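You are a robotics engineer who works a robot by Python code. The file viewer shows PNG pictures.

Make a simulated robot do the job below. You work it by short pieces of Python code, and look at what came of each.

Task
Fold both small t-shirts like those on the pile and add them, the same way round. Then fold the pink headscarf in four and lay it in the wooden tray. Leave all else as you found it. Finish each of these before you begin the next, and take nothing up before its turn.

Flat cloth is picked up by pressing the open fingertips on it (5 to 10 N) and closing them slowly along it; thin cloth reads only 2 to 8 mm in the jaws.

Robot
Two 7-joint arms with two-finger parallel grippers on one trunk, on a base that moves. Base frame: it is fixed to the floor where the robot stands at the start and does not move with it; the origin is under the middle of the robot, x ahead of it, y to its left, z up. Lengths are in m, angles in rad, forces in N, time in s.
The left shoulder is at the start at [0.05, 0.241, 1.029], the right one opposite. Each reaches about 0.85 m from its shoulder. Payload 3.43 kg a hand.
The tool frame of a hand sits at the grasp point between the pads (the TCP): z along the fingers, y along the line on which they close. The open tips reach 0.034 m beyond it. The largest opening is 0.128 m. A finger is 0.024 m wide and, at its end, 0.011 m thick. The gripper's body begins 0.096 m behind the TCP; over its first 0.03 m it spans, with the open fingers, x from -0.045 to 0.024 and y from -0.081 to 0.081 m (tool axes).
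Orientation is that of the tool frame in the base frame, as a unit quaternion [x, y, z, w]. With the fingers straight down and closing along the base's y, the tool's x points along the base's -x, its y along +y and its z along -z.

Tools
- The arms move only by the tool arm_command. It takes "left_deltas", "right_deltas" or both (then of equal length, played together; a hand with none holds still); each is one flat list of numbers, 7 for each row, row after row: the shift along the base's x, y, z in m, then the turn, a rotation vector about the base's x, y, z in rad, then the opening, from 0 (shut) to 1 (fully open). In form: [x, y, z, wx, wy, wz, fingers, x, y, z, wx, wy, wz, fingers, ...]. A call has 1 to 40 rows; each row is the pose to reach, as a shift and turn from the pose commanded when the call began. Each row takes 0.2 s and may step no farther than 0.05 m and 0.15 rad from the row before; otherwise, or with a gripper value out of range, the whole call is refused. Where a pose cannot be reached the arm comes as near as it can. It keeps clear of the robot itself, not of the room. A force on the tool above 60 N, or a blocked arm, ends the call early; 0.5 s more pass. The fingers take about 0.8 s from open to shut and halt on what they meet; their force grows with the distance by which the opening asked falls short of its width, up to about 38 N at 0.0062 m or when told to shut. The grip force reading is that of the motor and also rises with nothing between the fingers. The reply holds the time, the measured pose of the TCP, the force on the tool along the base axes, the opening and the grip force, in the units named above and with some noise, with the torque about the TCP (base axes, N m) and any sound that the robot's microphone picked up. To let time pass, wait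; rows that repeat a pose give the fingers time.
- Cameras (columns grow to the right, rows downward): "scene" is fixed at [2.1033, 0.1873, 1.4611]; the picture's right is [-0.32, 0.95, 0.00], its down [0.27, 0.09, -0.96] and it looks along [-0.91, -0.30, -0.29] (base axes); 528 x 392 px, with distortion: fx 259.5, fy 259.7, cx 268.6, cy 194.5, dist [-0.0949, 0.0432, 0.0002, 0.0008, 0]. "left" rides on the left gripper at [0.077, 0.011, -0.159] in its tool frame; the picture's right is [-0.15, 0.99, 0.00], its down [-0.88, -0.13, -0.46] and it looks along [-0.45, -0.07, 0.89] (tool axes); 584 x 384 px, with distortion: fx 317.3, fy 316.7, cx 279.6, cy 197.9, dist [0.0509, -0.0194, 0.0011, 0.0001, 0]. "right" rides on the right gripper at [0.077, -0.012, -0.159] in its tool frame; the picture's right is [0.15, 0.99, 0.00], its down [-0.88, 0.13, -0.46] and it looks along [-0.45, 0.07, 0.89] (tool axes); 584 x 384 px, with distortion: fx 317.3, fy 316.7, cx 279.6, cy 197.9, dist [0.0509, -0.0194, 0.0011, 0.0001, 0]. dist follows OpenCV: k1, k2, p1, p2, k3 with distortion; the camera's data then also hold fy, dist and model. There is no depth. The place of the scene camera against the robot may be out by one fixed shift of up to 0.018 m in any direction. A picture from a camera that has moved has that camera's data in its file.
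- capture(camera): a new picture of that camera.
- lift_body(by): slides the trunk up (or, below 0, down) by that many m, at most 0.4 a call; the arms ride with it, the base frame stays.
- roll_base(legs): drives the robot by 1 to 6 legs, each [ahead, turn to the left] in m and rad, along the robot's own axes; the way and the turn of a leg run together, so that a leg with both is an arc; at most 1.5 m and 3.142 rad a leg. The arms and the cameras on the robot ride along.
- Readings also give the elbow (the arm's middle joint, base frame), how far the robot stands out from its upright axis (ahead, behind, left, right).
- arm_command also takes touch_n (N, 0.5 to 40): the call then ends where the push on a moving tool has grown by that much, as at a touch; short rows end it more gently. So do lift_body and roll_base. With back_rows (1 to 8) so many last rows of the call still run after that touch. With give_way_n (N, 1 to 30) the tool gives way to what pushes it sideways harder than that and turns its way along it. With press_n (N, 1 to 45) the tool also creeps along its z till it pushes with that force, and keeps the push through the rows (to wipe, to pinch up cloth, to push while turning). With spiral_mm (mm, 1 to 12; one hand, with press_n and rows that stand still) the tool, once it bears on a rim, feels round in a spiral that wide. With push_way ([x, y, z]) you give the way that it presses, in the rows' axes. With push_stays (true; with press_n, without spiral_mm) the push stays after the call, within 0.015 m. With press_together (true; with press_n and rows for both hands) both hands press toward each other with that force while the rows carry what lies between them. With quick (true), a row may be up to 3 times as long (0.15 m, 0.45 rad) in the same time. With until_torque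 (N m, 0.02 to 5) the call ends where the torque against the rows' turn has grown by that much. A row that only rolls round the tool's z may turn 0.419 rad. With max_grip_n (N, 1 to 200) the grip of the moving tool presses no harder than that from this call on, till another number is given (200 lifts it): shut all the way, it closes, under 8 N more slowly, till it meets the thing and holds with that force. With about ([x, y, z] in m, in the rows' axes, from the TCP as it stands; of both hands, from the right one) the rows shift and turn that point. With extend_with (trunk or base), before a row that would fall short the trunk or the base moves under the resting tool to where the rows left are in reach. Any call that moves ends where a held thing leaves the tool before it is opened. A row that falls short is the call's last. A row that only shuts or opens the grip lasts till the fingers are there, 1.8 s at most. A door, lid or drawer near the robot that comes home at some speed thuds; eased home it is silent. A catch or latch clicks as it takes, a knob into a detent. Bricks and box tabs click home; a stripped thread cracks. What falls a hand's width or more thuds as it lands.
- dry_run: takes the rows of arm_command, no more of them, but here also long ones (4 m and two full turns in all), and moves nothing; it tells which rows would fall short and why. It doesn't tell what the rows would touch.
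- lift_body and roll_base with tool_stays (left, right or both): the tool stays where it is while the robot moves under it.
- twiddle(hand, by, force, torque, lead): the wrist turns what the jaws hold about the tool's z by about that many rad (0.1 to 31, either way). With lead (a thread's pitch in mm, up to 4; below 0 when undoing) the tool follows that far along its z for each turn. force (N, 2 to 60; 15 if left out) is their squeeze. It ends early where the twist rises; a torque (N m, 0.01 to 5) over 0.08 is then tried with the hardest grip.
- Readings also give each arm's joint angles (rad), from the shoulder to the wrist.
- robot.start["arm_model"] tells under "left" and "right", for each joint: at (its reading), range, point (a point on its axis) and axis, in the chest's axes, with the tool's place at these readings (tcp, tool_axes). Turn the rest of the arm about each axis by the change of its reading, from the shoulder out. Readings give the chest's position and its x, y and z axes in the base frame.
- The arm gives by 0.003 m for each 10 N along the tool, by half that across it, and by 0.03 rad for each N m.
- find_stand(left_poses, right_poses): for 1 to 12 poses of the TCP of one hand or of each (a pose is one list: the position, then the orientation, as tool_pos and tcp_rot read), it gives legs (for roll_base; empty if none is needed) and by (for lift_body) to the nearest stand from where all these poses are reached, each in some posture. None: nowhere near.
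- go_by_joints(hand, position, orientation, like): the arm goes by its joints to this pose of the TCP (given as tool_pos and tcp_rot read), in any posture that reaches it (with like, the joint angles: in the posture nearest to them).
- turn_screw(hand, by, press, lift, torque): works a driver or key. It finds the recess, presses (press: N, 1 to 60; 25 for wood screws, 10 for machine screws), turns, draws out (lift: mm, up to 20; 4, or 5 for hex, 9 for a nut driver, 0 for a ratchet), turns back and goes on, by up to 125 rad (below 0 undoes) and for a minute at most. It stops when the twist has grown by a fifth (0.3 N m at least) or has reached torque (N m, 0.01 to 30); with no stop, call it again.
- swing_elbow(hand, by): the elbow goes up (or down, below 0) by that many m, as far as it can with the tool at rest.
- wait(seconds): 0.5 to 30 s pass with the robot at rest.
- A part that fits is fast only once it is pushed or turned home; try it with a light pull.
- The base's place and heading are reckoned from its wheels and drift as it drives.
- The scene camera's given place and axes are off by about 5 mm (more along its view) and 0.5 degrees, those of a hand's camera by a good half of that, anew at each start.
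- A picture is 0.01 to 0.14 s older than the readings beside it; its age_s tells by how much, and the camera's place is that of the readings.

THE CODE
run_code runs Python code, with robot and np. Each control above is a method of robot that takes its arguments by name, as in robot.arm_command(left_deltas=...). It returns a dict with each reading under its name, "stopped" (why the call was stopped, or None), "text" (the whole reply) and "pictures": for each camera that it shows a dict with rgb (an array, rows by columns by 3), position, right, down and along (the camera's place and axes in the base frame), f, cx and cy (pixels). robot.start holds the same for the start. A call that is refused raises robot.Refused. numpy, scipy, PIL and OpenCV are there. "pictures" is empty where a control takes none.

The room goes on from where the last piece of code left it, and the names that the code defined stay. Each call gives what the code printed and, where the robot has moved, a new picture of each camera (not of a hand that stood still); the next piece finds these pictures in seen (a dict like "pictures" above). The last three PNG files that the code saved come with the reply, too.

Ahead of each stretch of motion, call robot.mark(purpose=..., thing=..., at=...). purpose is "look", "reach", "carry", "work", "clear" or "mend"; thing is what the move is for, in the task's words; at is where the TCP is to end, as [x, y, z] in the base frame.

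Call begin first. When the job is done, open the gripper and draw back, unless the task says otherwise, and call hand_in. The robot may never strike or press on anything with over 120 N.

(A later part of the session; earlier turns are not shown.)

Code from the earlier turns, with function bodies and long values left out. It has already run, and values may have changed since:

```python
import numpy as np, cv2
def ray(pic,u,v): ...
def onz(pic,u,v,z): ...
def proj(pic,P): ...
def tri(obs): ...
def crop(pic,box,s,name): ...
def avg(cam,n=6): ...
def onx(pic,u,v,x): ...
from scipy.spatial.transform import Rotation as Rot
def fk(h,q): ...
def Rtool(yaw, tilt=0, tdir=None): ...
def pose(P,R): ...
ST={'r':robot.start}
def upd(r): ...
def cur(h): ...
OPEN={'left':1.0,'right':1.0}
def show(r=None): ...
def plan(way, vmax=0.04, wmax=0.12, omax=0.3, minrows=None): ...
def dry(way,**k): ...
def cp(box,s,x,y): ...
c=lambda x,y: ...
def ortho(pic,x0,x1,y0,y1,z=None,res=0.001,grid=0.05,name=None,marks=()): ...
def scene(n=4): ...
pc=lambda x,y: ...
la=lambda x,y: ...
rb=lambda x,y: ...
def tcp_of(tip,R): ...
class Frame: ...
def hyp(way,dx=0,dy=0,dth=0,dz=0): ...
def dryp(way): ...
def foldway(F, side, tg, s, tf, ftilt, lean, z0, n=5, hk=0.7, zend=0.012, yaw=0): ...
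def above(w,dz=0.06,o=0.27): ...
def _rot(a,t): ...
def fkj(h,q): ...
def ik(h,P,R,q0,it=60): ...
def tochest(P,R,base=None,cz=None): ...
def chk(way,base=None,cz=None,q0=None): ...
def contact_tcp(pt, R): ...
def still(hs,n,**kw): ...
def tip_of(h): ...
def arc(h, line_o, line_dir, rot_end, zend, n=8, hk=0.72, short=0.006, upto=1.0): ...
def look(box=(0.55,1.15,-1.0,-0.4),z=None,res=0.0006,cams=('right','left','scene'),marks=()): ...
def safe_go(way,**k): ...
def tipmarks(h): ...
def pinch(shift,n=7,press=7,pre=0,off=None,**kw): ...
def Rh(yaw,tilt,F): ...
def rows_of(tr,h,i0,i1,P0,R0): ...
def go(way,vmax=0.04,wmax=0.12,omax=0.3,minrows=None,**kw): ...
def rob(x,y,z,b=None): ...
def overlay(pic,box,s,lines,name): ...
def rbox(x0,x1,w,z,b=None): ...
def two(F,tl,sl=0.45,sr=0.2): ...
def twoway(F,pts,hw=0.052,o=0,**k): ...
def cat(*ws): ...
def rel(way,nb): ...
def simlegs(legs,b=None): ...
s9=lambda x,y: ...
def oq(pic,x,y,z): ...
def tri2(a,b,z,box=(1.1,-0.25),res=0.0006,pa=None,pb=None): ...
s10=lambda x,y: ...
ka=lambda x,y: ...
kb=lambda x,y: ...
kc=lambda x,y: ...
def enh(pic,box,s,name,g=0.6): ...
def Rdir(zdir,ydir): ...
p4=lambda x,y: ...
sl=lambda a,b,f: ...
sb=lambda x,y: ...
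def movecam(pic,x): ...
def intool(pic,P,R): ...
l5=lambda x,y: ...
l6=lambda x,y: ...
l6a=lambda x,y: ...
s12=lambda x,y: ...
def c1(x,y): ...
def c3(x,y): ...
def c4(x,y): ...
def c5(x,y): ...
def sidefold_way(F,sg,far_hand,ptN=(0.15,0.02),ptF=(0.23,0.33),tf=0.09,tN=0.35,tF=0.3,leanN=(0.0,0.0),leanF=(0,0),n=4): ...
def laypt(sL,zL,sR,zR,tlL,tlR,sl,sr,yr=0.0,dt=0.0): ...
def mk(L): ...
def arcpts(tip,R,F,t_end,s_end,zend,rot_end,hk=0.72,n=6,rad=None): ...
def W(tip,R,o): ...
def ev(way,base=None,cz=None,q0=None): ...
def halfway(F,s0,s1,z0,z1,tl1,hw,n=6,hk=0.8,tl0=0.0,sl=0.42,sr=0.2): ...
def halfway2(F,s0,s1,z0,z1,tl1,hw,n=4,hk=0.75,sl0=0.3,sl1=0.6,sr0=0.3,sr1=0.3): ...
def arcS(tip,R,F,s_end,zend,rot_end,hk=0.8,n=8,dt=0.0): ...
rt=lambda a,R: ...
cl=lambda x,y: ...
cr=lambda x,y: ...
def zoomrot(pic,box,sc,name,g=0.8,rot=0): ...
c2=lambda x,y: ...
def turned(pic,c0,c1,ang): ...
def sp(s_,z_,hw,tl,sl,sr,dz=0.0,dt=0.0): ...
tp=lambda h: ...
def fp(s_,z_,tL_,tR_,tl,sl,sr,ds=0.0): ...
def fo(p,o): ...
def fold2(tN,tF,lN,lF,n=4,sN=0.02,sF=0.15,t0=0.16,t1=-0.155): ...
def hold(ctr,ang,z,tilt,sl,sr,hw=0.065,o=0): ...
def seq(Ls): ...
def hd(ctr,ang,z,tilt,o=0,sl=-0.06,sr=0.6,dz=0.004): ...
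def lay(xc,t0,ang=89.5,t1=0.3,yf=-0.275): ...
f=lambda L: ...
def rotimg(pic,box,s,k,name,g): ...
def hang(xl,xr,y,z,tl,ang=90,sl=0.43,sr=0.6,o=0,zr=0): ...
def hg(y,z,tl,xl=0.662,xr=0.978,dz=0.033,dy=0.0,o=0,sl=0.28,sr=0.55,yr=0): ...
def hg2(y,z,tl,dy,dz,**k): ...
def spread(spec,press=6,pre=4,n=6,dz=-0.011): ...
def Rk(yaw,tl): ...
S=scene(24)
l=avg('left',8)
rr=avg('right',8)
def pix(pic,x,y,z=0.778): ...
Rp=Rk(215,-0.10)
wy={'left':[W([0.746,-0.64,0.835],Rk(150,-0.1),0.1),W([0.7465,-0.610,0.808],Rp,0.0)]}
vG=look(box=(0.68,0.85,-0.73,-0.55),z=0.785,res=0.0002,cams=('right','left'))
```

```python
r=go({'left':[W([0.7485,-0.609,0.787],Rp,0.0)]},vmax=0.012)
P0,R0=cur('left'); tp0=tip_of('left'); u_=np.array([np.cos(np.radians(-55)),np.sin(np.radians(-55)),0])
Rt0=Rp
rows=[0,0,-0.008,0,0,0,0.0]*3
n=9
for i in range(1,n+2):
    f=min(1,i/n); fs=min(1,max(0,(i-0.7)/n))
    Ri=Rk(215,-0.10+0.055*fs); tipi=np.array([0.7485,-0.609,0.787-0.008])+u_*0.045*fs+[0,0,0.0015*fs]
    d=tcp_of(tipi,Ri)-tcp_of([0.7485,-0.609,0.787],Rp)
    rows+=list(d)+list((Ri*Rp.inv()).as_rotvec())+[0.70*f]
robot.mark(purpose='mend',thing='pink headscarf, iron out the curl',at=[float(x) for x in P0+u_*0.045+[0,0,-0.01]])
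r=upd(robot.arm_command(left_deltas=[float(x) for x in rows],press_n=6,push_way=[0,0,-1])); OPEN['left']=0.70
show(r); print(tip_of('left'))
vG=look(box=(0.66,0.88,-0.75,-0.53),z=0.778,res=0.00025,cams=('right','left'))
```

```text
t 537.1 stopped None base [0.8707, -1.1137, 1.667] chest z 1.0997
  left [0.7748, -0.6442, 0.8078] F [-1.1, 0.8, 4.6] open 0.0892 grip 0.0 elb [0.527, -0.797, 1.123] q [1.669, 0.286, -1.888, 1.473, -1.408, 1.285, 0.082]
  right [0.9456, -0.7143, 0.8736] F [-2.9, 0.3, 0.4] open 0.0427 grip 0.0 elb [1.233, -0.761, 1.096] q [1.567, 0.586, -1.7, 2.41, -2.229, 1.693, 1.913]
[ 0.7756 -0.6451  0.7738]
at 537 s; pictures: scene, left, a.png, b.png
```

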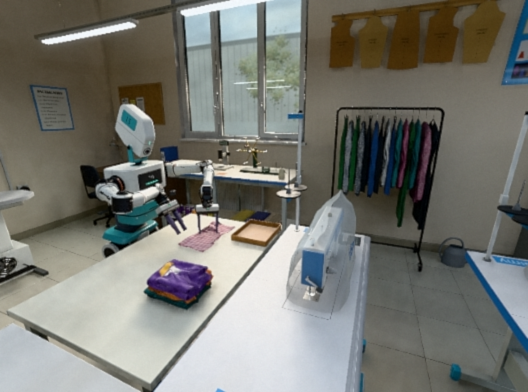

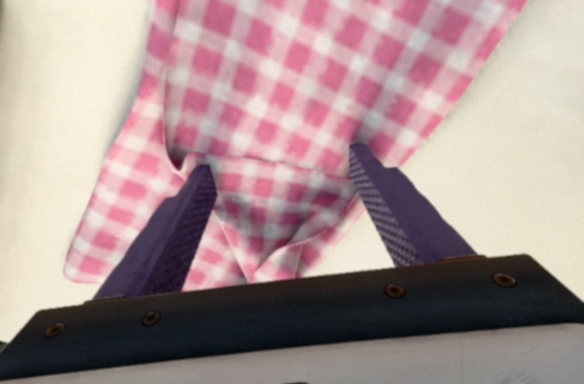

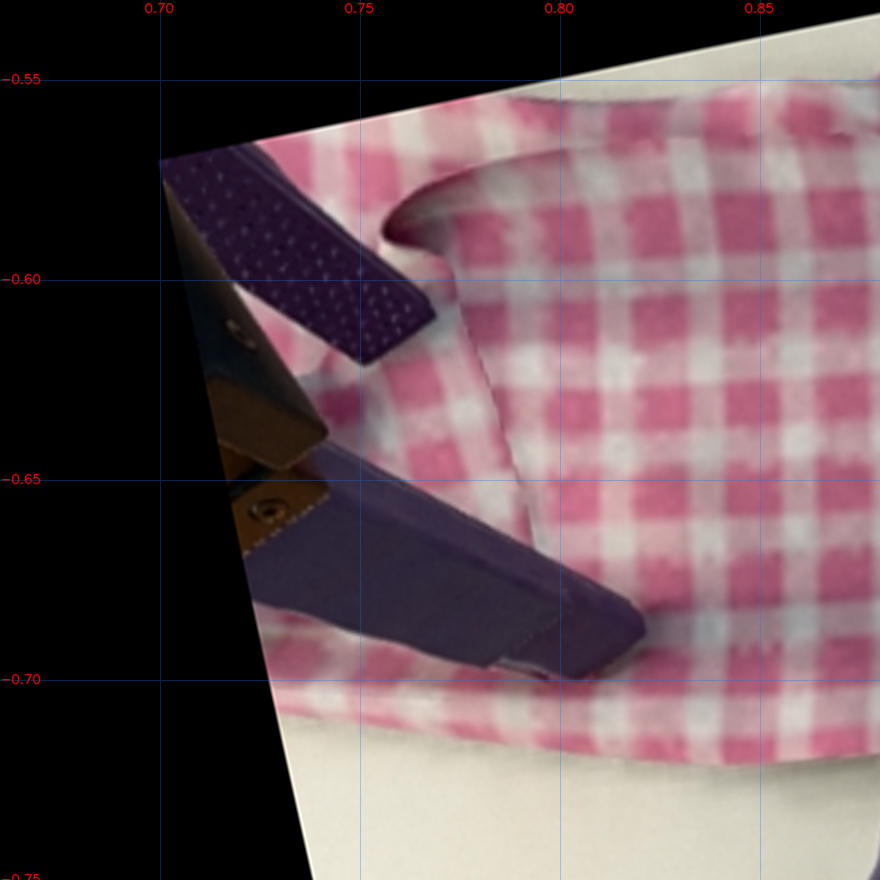

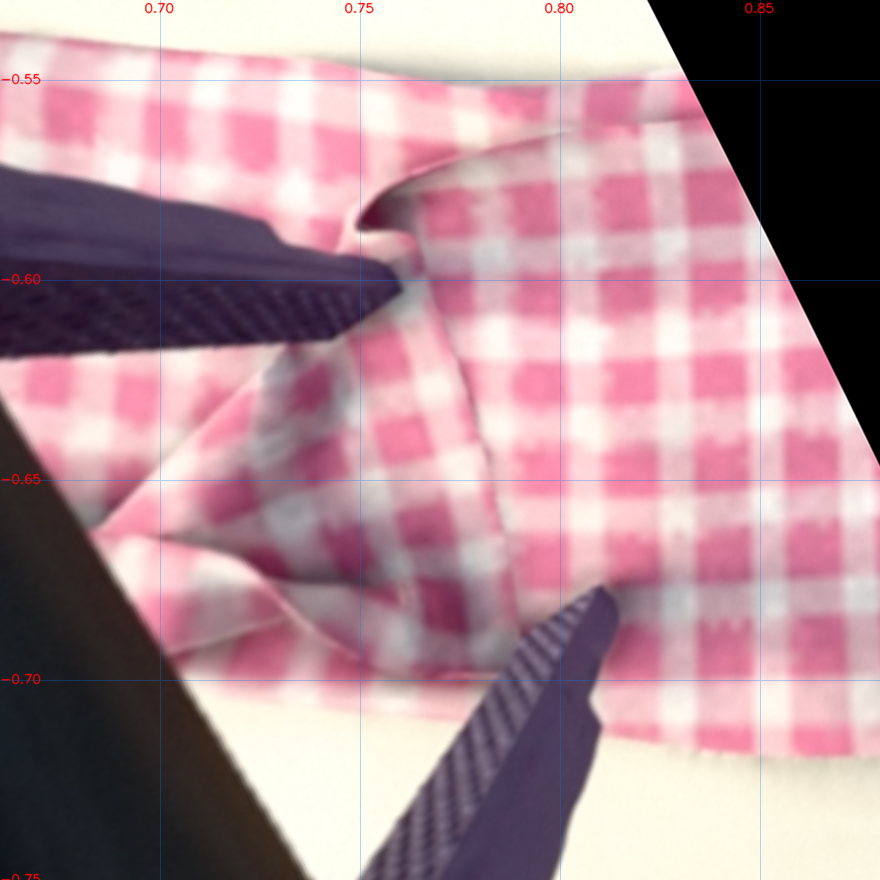

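```python
l=avg('left',8); enh(l,(190,130,410,290),5.5,'a.png',g=1.2)
S=scene(24); enh(S,(175,210,235,255),16,'b.png',g=0.9)
print(l['position'])
```

```text
[ 0.8404 -0.6056  0.9684]
at 537 s; pictures: a.png, b.png
```

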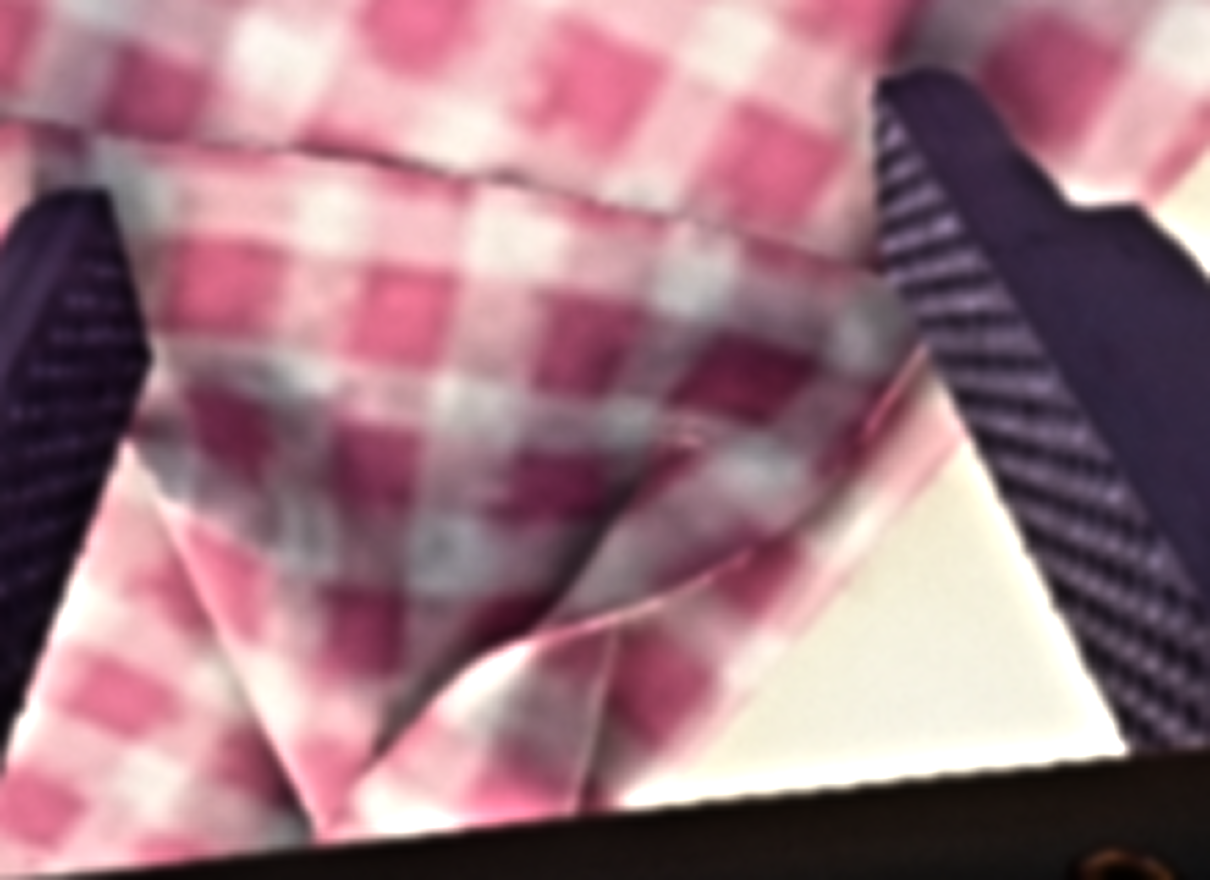

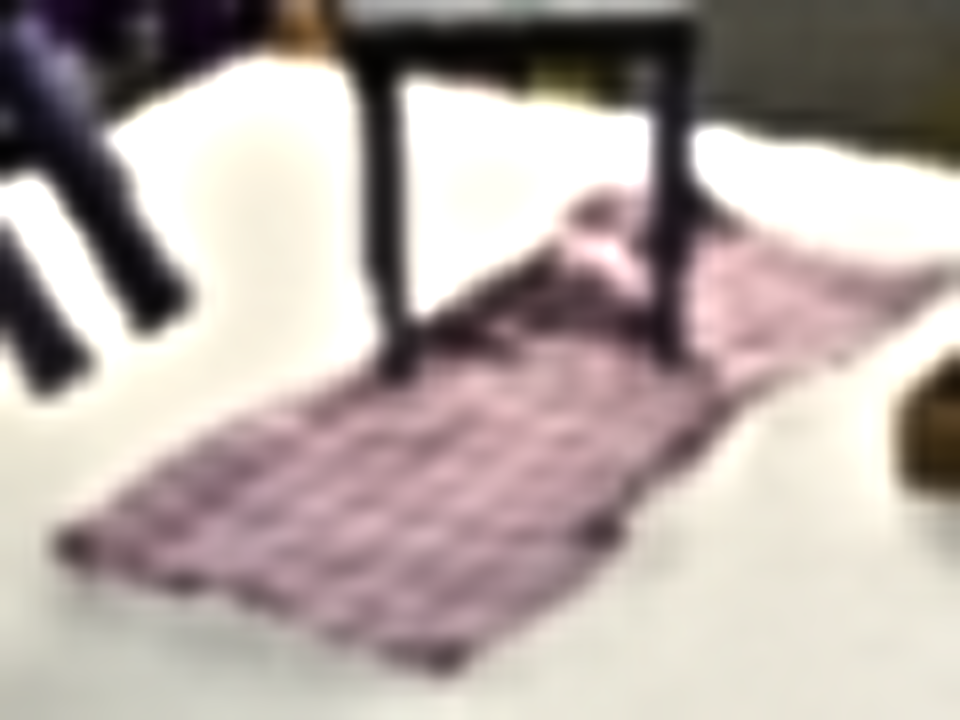

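```python
P0,R0=cur('left')
wy={'left':[(P0+[0,0,0.025],R0,0.66),W([0.784,-0.686,0.815],Rk(192,0.0),0.2)]}
robot.mark(purpose='mend',thing='pink headscarf, upright corner',at=[float(x) for x in wy['left'][-1][0]])
r=safe_go(wy,vmax=0.015,wmax=0.12,omax=0.14)
show(ST['r']); print(tip_of('left'))
vG=look(box=(0.70,0.86,-0.74,-0.60),z=0.78,res=0.00018,cams=('right','left'))
print(vG['left']['position'],vG['right']['position'])
```

```text
5 rows: every row is in reach
t 538.7 stopped None base [0.8706, -1.1137, 1.667] chest z 1.0997
  left [0.7831, -0.6867, 0.8465] F [-1.3, 1.1, 0.6] open 0.0259 grip 0.1 elb [0.516, -0.804, 1.147] q [1.747, 0.323, -1.84, 1.679, -1.417, 1.354, -0.145]
  right [0.9455, -0.714, 0.8734] F [-2.5, 0.4, 0.9] open 0.0427 grip 0.1 elb [1.233, -0.761, 1.096] q [1.567, 0.588, -1.698, 2.41, -2.229, 1.693, 1.913]
[ 0.7829 -0.687   0.8125]
[ 0.8618 -0.6805  1.0058] [ 0.9349 -0.7391  1.0489]
at 539 s; pictures: scene, left, a.png, b.png
```

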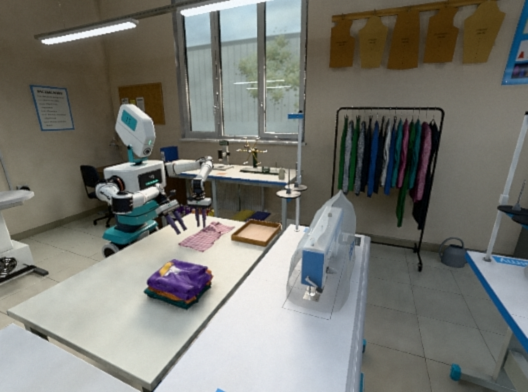

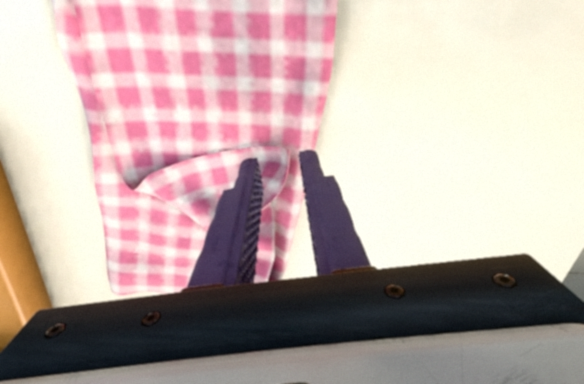

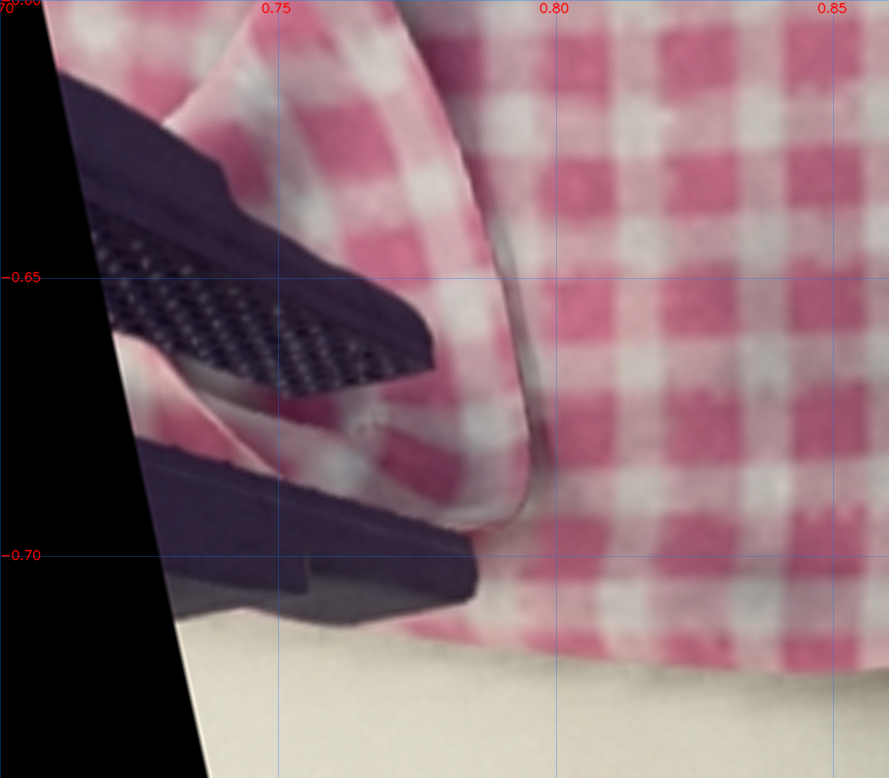

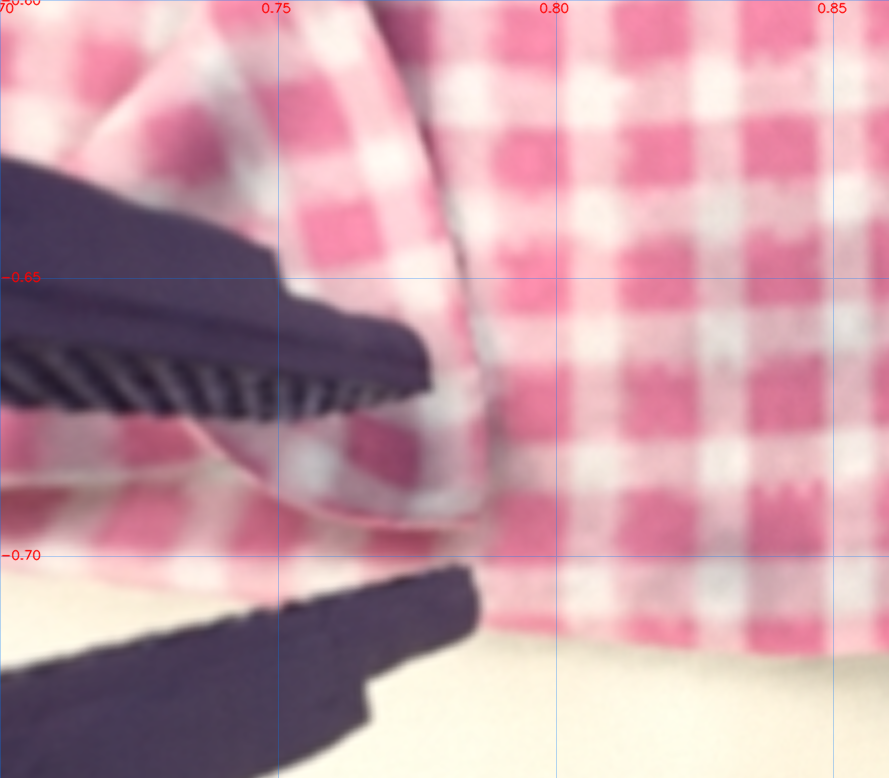

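```python
Rg=Rk(184,0.12)
wy={'left':[W([0.777,-0.689,0.797],Rg,0.17),W([0.777,-0.689,0.7795],Rg,0.17),W([0.777,-0.691,0.778],Rg,0.0),W([0.777,-0.691,0.778],Rg,0.0)]}
print(Rg.apply([0,0,1]))
robot.mark(purpose='mend',thing='pink headscarf, upright corner',at=[float(x) for x in wy['left'][-1][0]])
r=safe_go(wy,vmax=0.01,wmax=0.1,omax=0.05,minrows=[2,2,4,2])
show(ST['r']); print(tip_of('left'))
if ST['r']['left_opening']>0.001:
    r=go({'left':[W([0.762,-0.675,0.815],Rk(195,0.12),0)]},vmax=0.014)
    show(ST['r'])
vG=look(box=(0.62,0.86,-0.74,-0.53),z=0.778,res=0.00025,cams=('right','left'))
```

```text
[-0.0084  0.1194 -0.9928]
10 rows: every row is in reach
t 543.1 stopped None base [0.8706, -1.1137, 1.667] chest z 1.0997
  left [0.7778, -0.6951, 0.8125] F [-0.2, 0.5, 2.4] open 0.0018 grip 37.3 elb [0.506, -0.807, 1.137] q [1.719, 0.358, -1.908, 1.833, -1.627, 1.244, -0.117]
  right [0.9457, -0.7139, 0.8733] F [-2.2, 0.7, 1.0] open 0.0427 grip 0.1 elb [1.233, -0.761, 1.096] q [1.567, 0.588, -1.7, 2.41, -2.229, 1.691, 1.911]
[ 0.7775 -0.6912  0.7787]
t 544.3 stopped None base [0.8706, -1.1137, 1.667] chest z 1.1001
  left [0.7629, -0.6792, 0.8488] F [0.7, 0.7, 0.1] open 0.0018 grip 37.5 elb [0.498, -0.814, 1.158] q [1.789, 0.387, -1.88, 1.798, -1.539, 1.299, -0.019]
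  right [0.9456, -0.7139, 0.8732] F [-2.4, 1.0, 0.5] open 0.0427 grip 0.0 elb [1.233, -0.761, 1.096] q [1.566, 0.588, -1.7, 2.41, -2.231, 1.691, 1.911]
at 544 s; pictures: scene, left, a.png, b.png
```

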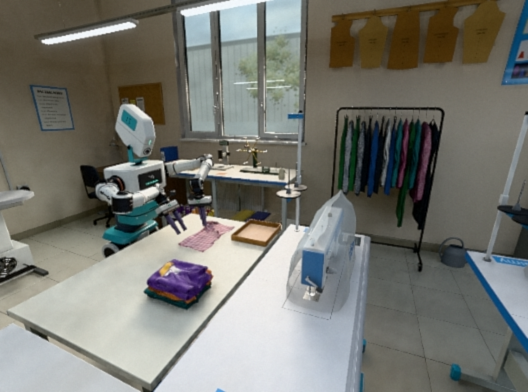

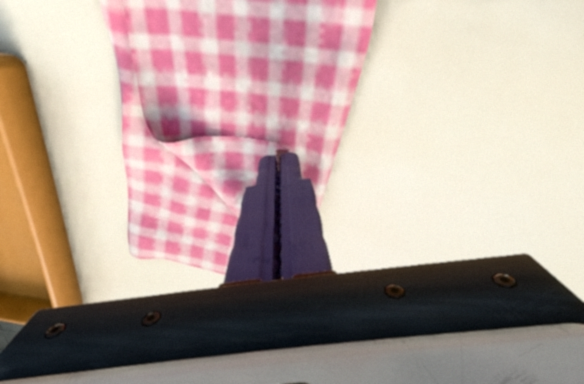

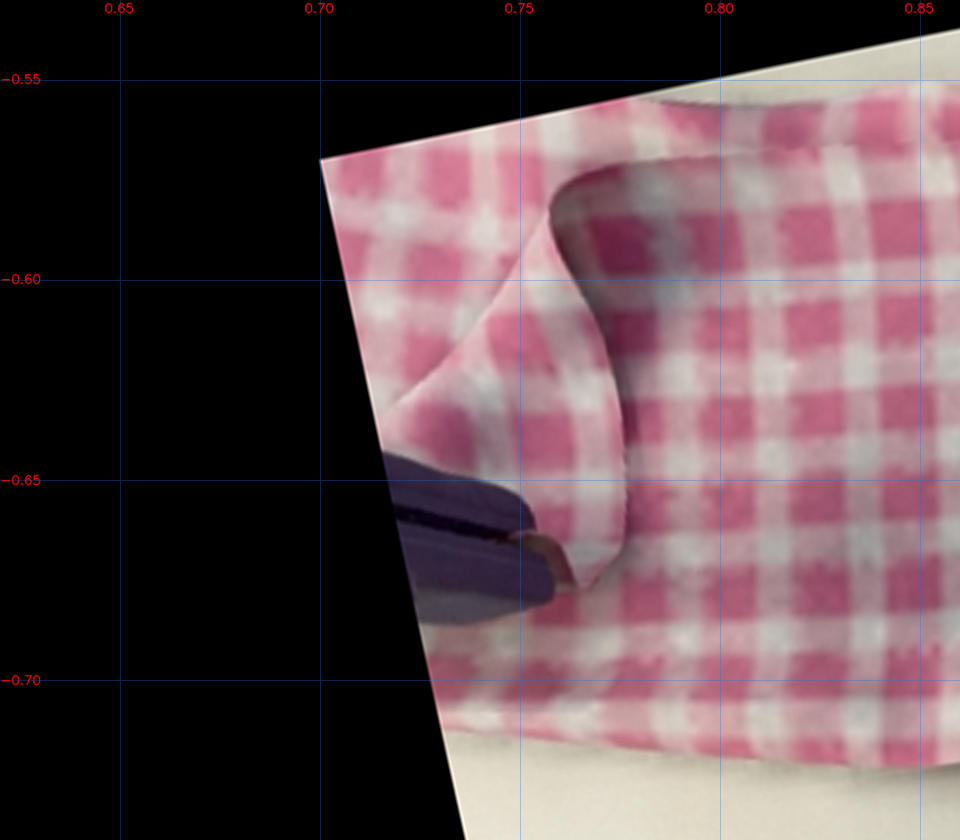

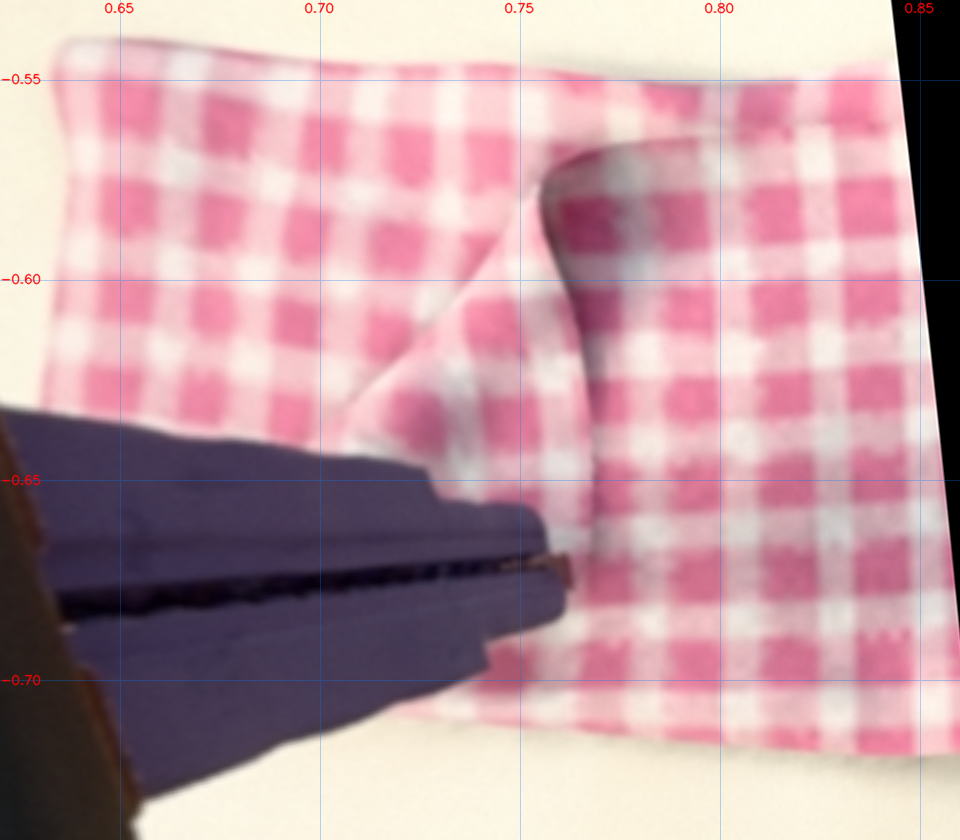

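```python
wy={'left':[W([0.715,-0.625,0.848],Rk(222,-0.05),0),W([0.668,-0.578,0.822],Rk(250,-0.3),0),W([0.646,-0.558,0.786],Rk(264,-0.5),0)]}
robot.mark(purpose='work',thing='pink headscarf, first fold',at=[float(x) for x in wy['left'][-1][0]])
r=safe_go(wy,vmax=[0.025,0.022,0.014],wmax=0.13)
show(ST['r']); print(tip_of('left'))
vG=look(box=(0.59,0.86,-0.74,-0.50),z=0.776,res=0.00028,cams=('right','left'))
```

```text
12 rows: every row is in reach
t 547.2 stopped None base [0.8706, -1.1137, 1.667] chest z 1.1002
  left [0.6298, -0.556, 0.8153] F [0.2, 1.2, 0.4] open 0.0018 grip 37.5 elb [0.455, -0.832, 1.075] q [1.487, 0.546, -1.696, 0.927, -1.023, 1.335, 0.068]
  right [0.9458, -0.7139, 0.8733] F [-2.4, 1.0, 0.5] open 0.0427 grip 0.0 elb [1.234, -0.762, 1.096] q [1.566, 0.588, -1.7, 2.41, -2.231, 1.691, 1.911]
[ 0.6459 -0.5578  0.7854]
at 547 s; pictures: scene, left, a.png, b.png
```

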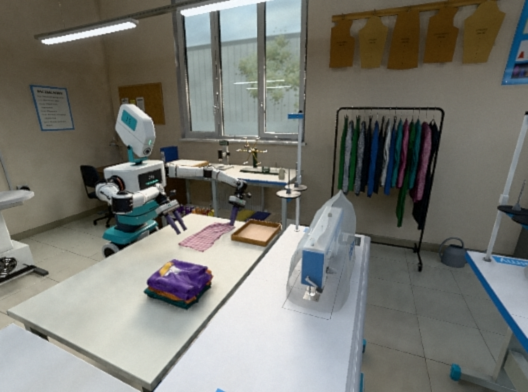

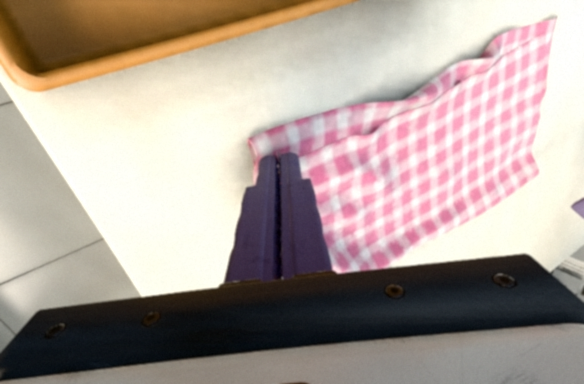

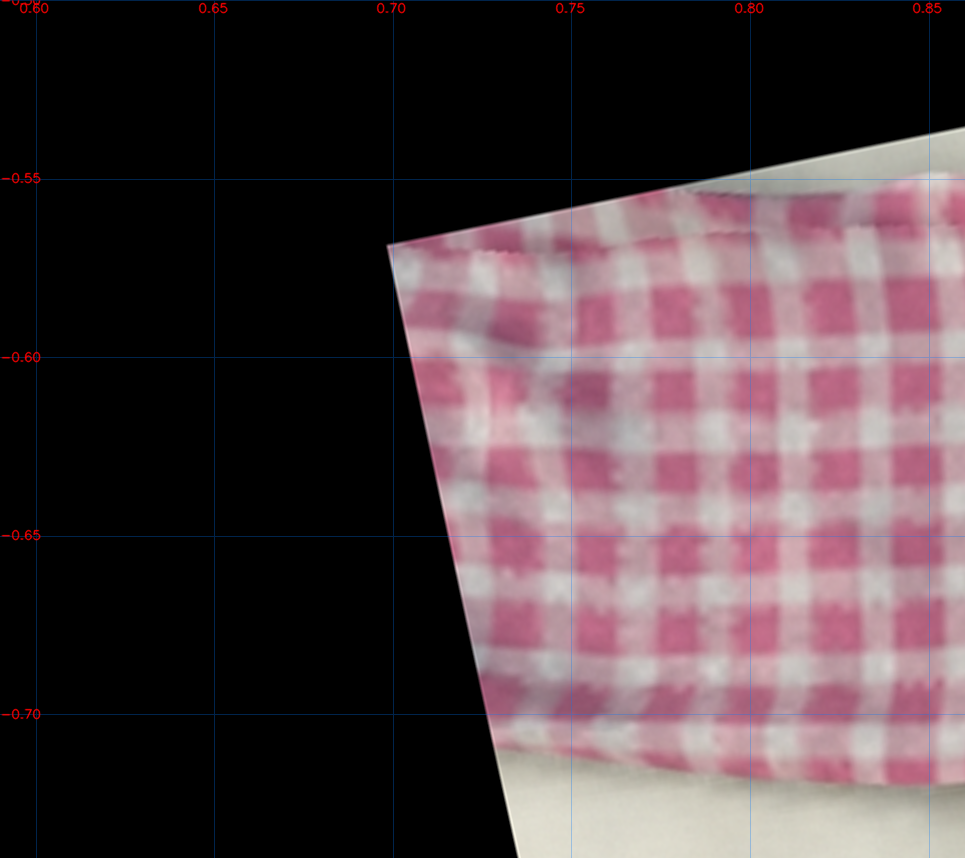

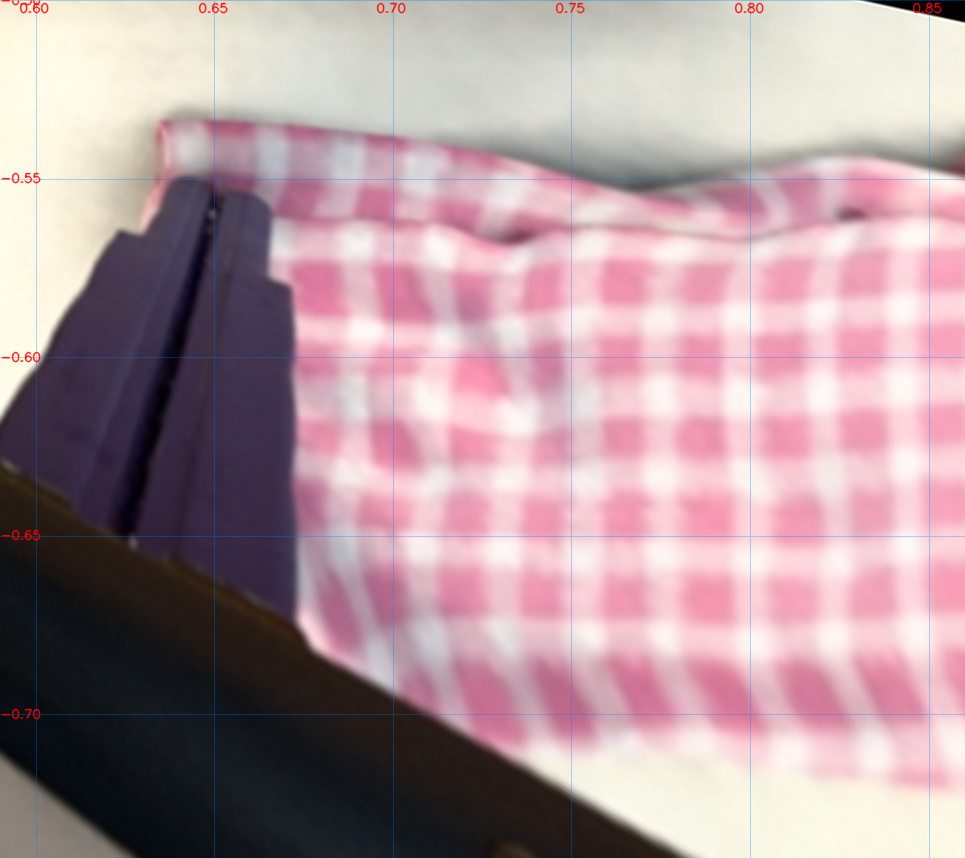

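```python
R_=Rk(264,-0.5)
wy={'left':[W([0.640,-0.549,0.785],R_,0),W([0.637,-0.549,0.789],R_,0.16),W([0.630,-0.552,0.825],R_,0.25)]}
robot.mark(purpose='clear',thing='pink headscarf, first fold',at=[float(x) for x in wy['left'][-1][0]])
r=safe_go(wy,vmax=[0.007,0.01,0.018],omax=0.06)
show(ST['r'])
vG=look(box=(0.59,1.01,-0.76,-0.50),z=0.776,res=0.0004,cams=('right','left'))
S=scene(24); enh(S,(165,205,245,260),13,'c.png',g=0.9)
```

```text
7 rows: every row is in reach
t 549.1 stopped None base [0.8706, -1.1137, 1.667] chest z 1.1002
  left [0.614, -0.5508, 0.8549] F [-1.1, 1.5, -0.3] open 0.0318 grip 0.1 elb [0.45, -0.834, 1.092] q [1.55, 0.564, -1.677, 0.904, -1.014, 1.412, 0.08]
  right [0.9457, -0.7138, 0.8732] F [-2.3, 1.1, 0.5] open 0.0427 grip 0.1 elb [1.233, -0.761, 1.096] q [1.566, 0.588, -1.7, 2.41, -2.231, 1.691, 1.911]
at 549 s; pictures: scene, left, a.png, b.png, c.png
```

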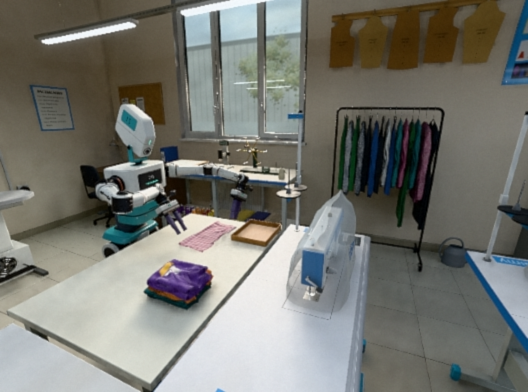

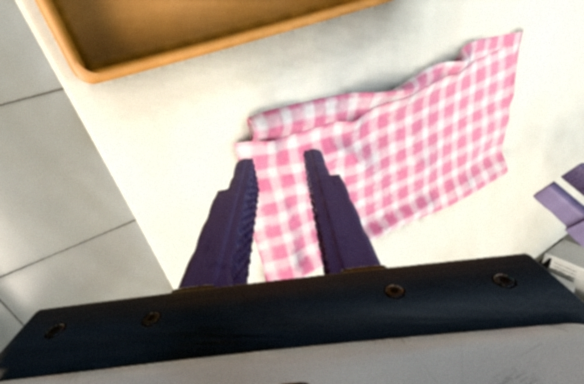

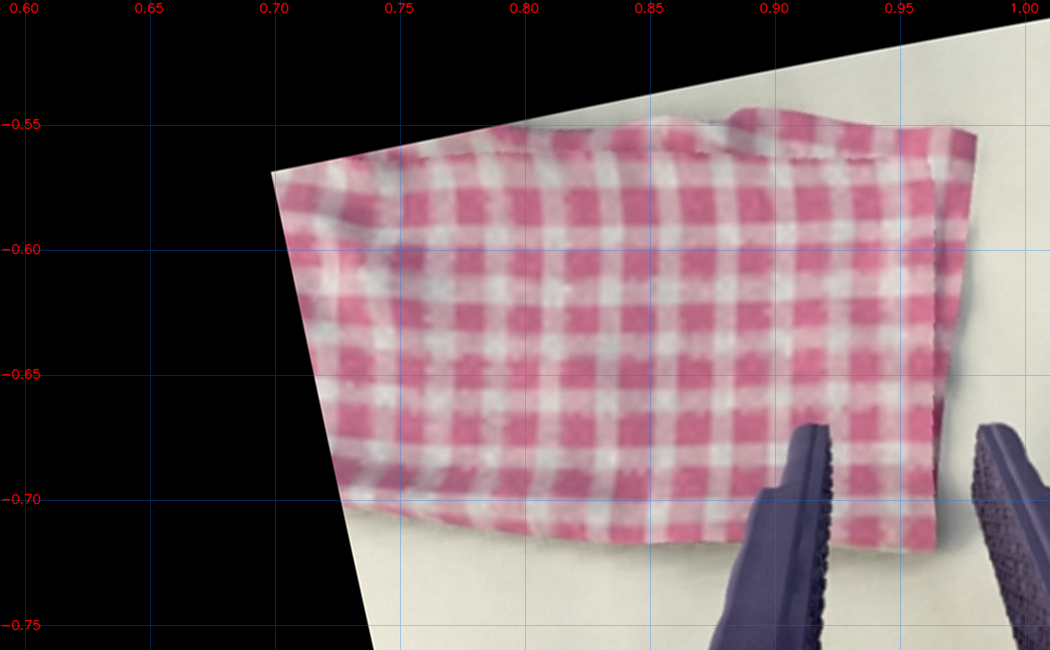

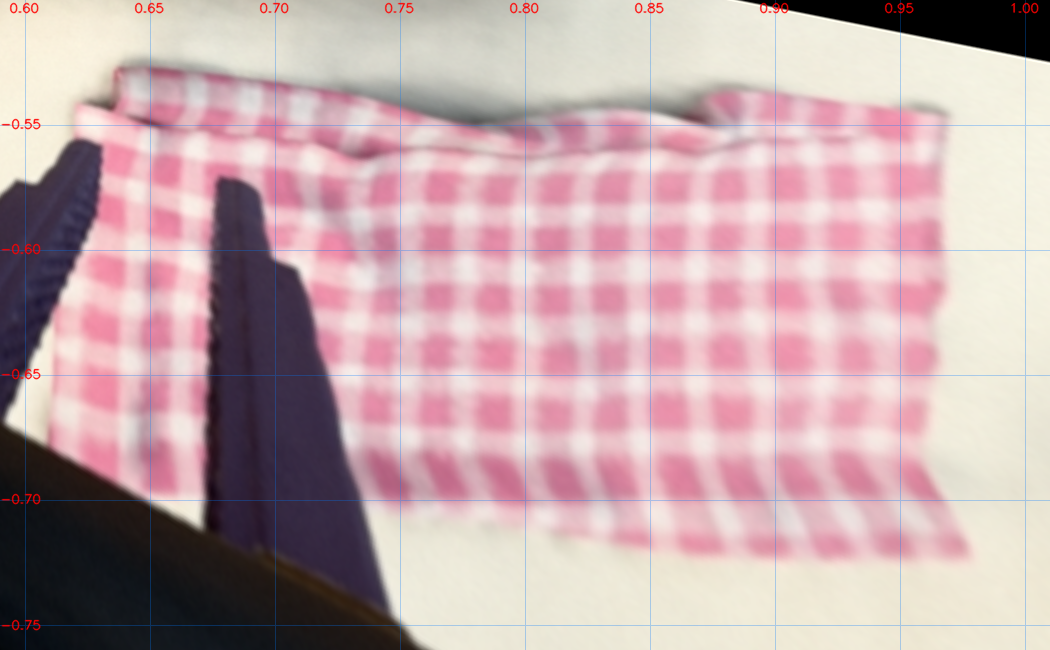

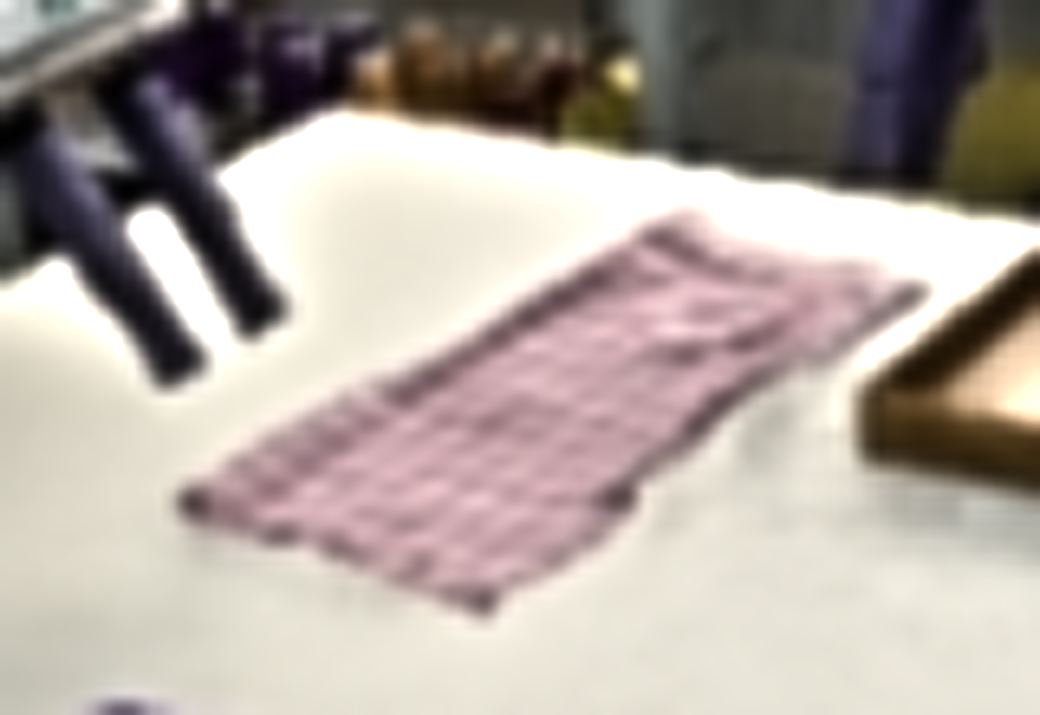

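```python
FLIP=Rot.from_euler('z',np.pi)
def hd(ctr,ang,z,tilt,o=0,sl=-0.05,sr=0.55,dz=0.004,hw=0.0645):
    H=hold(ctr,ang,z,tilt,sl,sr,hw=hw,o=o)
    H['right']=(H['right'][0]+[0,0,dz],)+tuple(H['right'][1:])
    H['left']=(H['left'][0],H['left'][1]*FLIP,H['left'][2]); return H
mid=np.array([0.7935,-0.626])
ww=seq([hd(mid,-5.5,0.82,0,0.32),hd(mid,-5.5,0.773,0),hd(mid,-5.5,0.98,0),hd((0.77,-0.59),28,0.995,0.1),hd((0.735,-0.53),62,1.005,0.38),hd((0.697,-0.42),85,1.005,0.75),hd((0.687,-0.32),89,0.995,1.05),hd((0.687,-0.265),89,0.99,1.2),hd((0.687,-0.265),89,0.95,1.2),hd((0.687,-0.36),89,0.90,0.9),hd((0.687,-0.44),89,0.80,0.3)])
chk(ww); r=dry(ww)
if 'every row' in r['text']:
    H=hd(mid,-5.5,0.815,0,0.32); way={h:[H[h]] for h in H}
    robot.mark(purpose='reach',thing='pink headscarf, middle of the strip',at=[float(x) for x in H['left'][0]])
    r=safe_go(way,vmax=0.03); show(ST['r'])
    vH=look(box=(0.59,1.01,-0.76,-0.50),z=0.776,res=0.0004,cams=('right','left'))
```

```text
0  l e=0.000 mg=0.49(j2) q=[ 1.7  0.1 -1.9  1.1 -1.3  1.3  0.8] r e=0.000 mg=0.35(j6) q=[ 1.6 -0.  -1.7  1.9 -2.1  1.7  2.1] d=0.145
1  l e=0.000 mg=0.48(j2) q=[ 1.7  0.1 -1.9  1.1 -1.4  1.3  0.8] r e=0.000 mg=0.37(j2) q=[ 1.5 -0.  -1.8  1.8 -2.2  1.6  2.1] d=0.145
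2  l e=0.000 mg=0.39(j6) q=[ 2.   0.1 -1.8  1.  -1.2  1.6  0.7] r e=0.000 mg=0.35(j6) q=[ 2.   0.  -1.6  1.8 -1.6  1.7  1.9] d=0.145
3  l e=0.000 mg=0.43(j6) q=[ 2.   0.2 -1.8  0.9 -1.1  1.6  1.1] r e=0.000 mg=0.55(j6) q=[ 2.   0.3 -1.6  1.9 -1.7  1.5  1.2] d=0.145
4  l e=0.000 mg=0.68(j3) q=[ 2.1  0.5 -1.9  1.3 -1.2  1.3  1.7] r e=0.000 mg=0.77(j2) q=[ 1.9  0.4 -1.6  1.7 -1.8  1.2  0.3] d=0.145
5  l e=0.000 mg=0.51(j3) q=[ 2.1  0.5 -2.1  1.4 -1.6  0.9  2.4] r e=0.000 mg=0.70(j2) q=[ 1.8  0.3 -1.7  1.3 -1.9  0.8 -0.4] d=0.145
6  l e=0.000 mg=0.33(j7) q=[ 1.8  0.4 -2.   1.1 -2.1  0.7  2.7] r e=0.000 mg=0.56(j2) q=[ 1.7  0.2 -1.7  0.9 -2.   0.5 -0.6] d=0.145
7  l e=0.000 mg=0.34(j7) q=[ 1.6  0.3 -1.8  0.9 -2.4  0.5  2.7] r e=0.000 mg=0.39(j2) q=[ 1.6 -0.  -1.7  0.5 -1.8  0.3 -1.1] d=0.145
8  l e=0.000 mg=0.31(j5) q=[ 1.5  0.3 -1.6  0.8 -2.6  0.5  2.7] r e=0.000 mg=0.36(j2) q=[ 1.5 -0.  -1.7  0.5 -1.8  0.2 -1.1] d=0.145
9  l e=0.000 mg=0.45(j7) q=[ 1.6  0.5 -1.7  1.3 -2.3  0.8  2.6] r e=0.000 mg=0.61(j2) q=[ 1.6  0.2 -1.8  1.1 -2.1  0.5 -0.5] d=0.145
10  l e=0.000 mg=0.71(j2) q=[ 1.6  0.3 -1.7  0.9 -1.7  1.2  2.1] r e=0.000 mg=0.51(j2) q=[ 1.5  0.1 -1.7  0.8 -1.3  0.8 -0.9] d=0.145
55 rows: every row is in reach
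7 rows: every row is in reach
t 551.1 stopped None base [0.8706, -1.1137, 1.667] chest z 1.0998
  left [0.7992, -0.5633, 0.8494] F [-1.7, 0.9, 1.6] open 0.0416 grip 0.0 elb [0.59, -0.786, 1.144] q [1.735, 0.075, -1.929, 1.077, -1.288, 1.312, 0.75]
  right [0.7855, -0.7078, 0.8483] F [-1.8, -0.8, -0.1] open 0.0427 grip 0.1 elb [1.059, -0.738, 1.073] q [1.491, 0.012, -1.667, 1.855, -2.162, 1.749, 2.023]
at 551 s; pictures: scene, right, left, a.png, b.png
```

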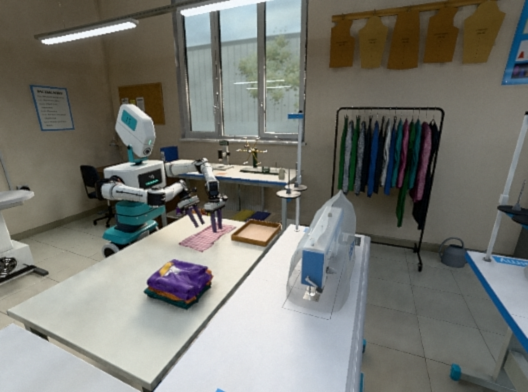

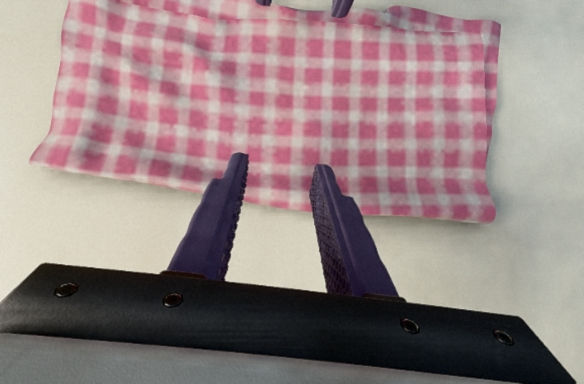

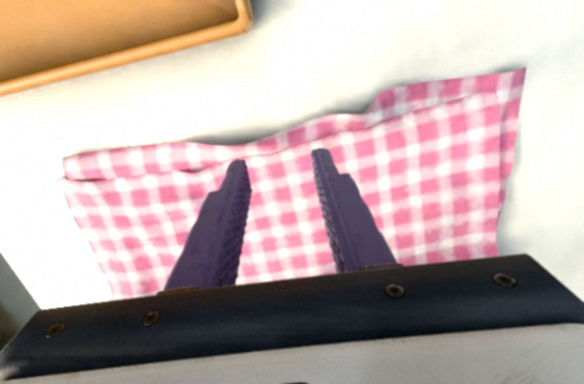

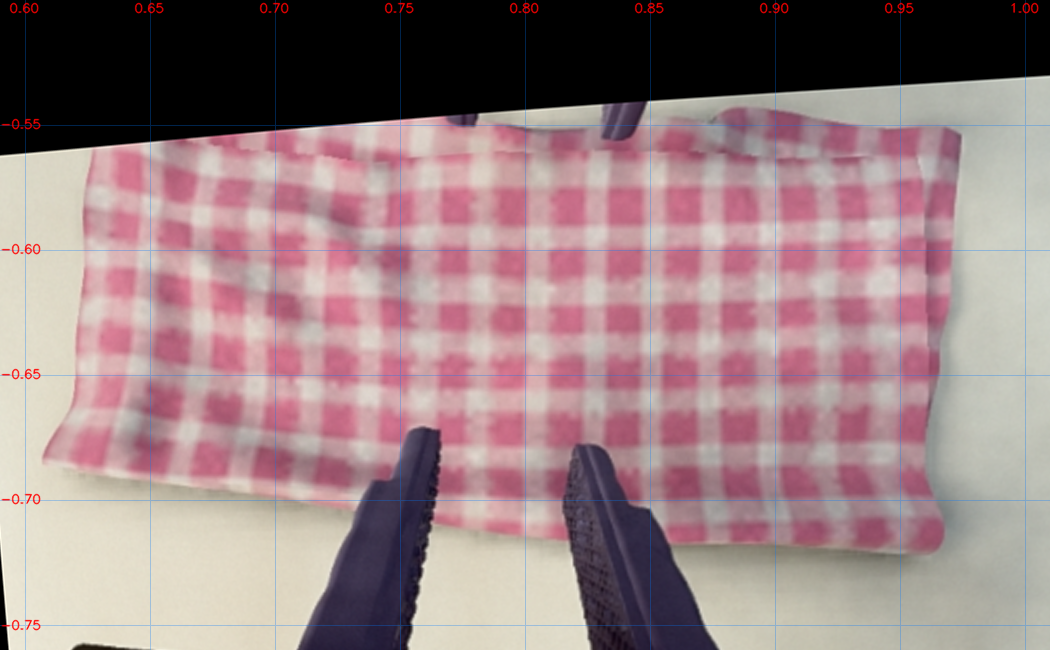

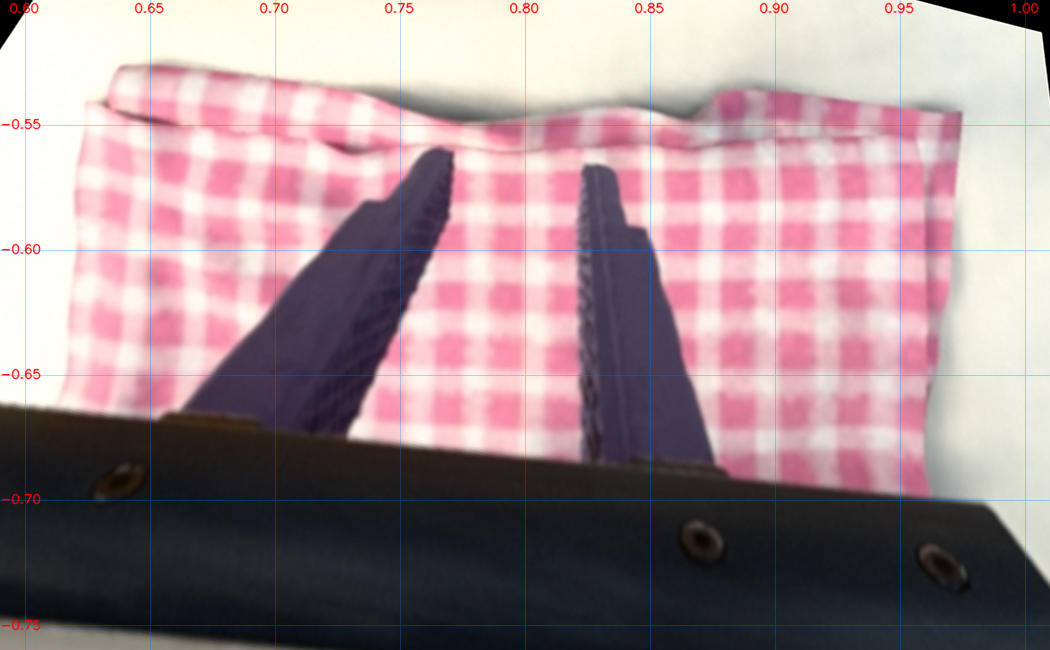

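```python
H=hd(mid,-5.0,0.793,0,0.32)
way={'left':[W([0.798,-0.564,0.792],H['left'][1],0.32)],'right':[W([0.7875,-0.690,0.797],H['right'][1],0.33)]}
robot.mark(purpose='reach',thing='pink headscarf, middle of the strip',at=[float(x) for x in way['left'][0][0]+[0,0,-0.02]])
r=go(way,vmax=0.015)
r=pinch({'left':[0,0,0],'right':[0,0,0]},n=9,press=9,pre=4,off={'left':[0,0,-0.014],'right':[0,0,-0.013]})
show(ST['r']); print(tip_of('left'),tip_of('right'))
vH=look(box=(0.59,1.01,-0.76,-0.50),z=0.776,res=0.0004,cams=('right','left'))
enh(vH['left'],(190,80,380,220),6,'c.png',g=1.2)
```

```text
t 555.7 stopped None base [0.8706, -1.1137, 1.667] chest z 1.0999
  left [0.7994, -0.5659, 0.8063] F [0.6, -1.1, 8.9] open 0.0018 grip 38.2 elb [0.594, -0.783, 1.121] q [1.662, 0.059, -1.96, 1.061, -1.33, 1.251, 0.77]
  right [0.7851, -0.7076, 0.8061] F [-4.4, 0.1, 9.7] open 0.0024 grip 38.1 elb [1.058, -0.741, 1.051] q [1.424, 0.009, -1.758, 1.833, -2.267, 1.686, 2.044]
[ 0.7995 -0.5642  0.7723] [ 0.7865 -0.6895  0.7774]
at 556 s; pictures: scene, right, left, a.png, b.png, c.png
```

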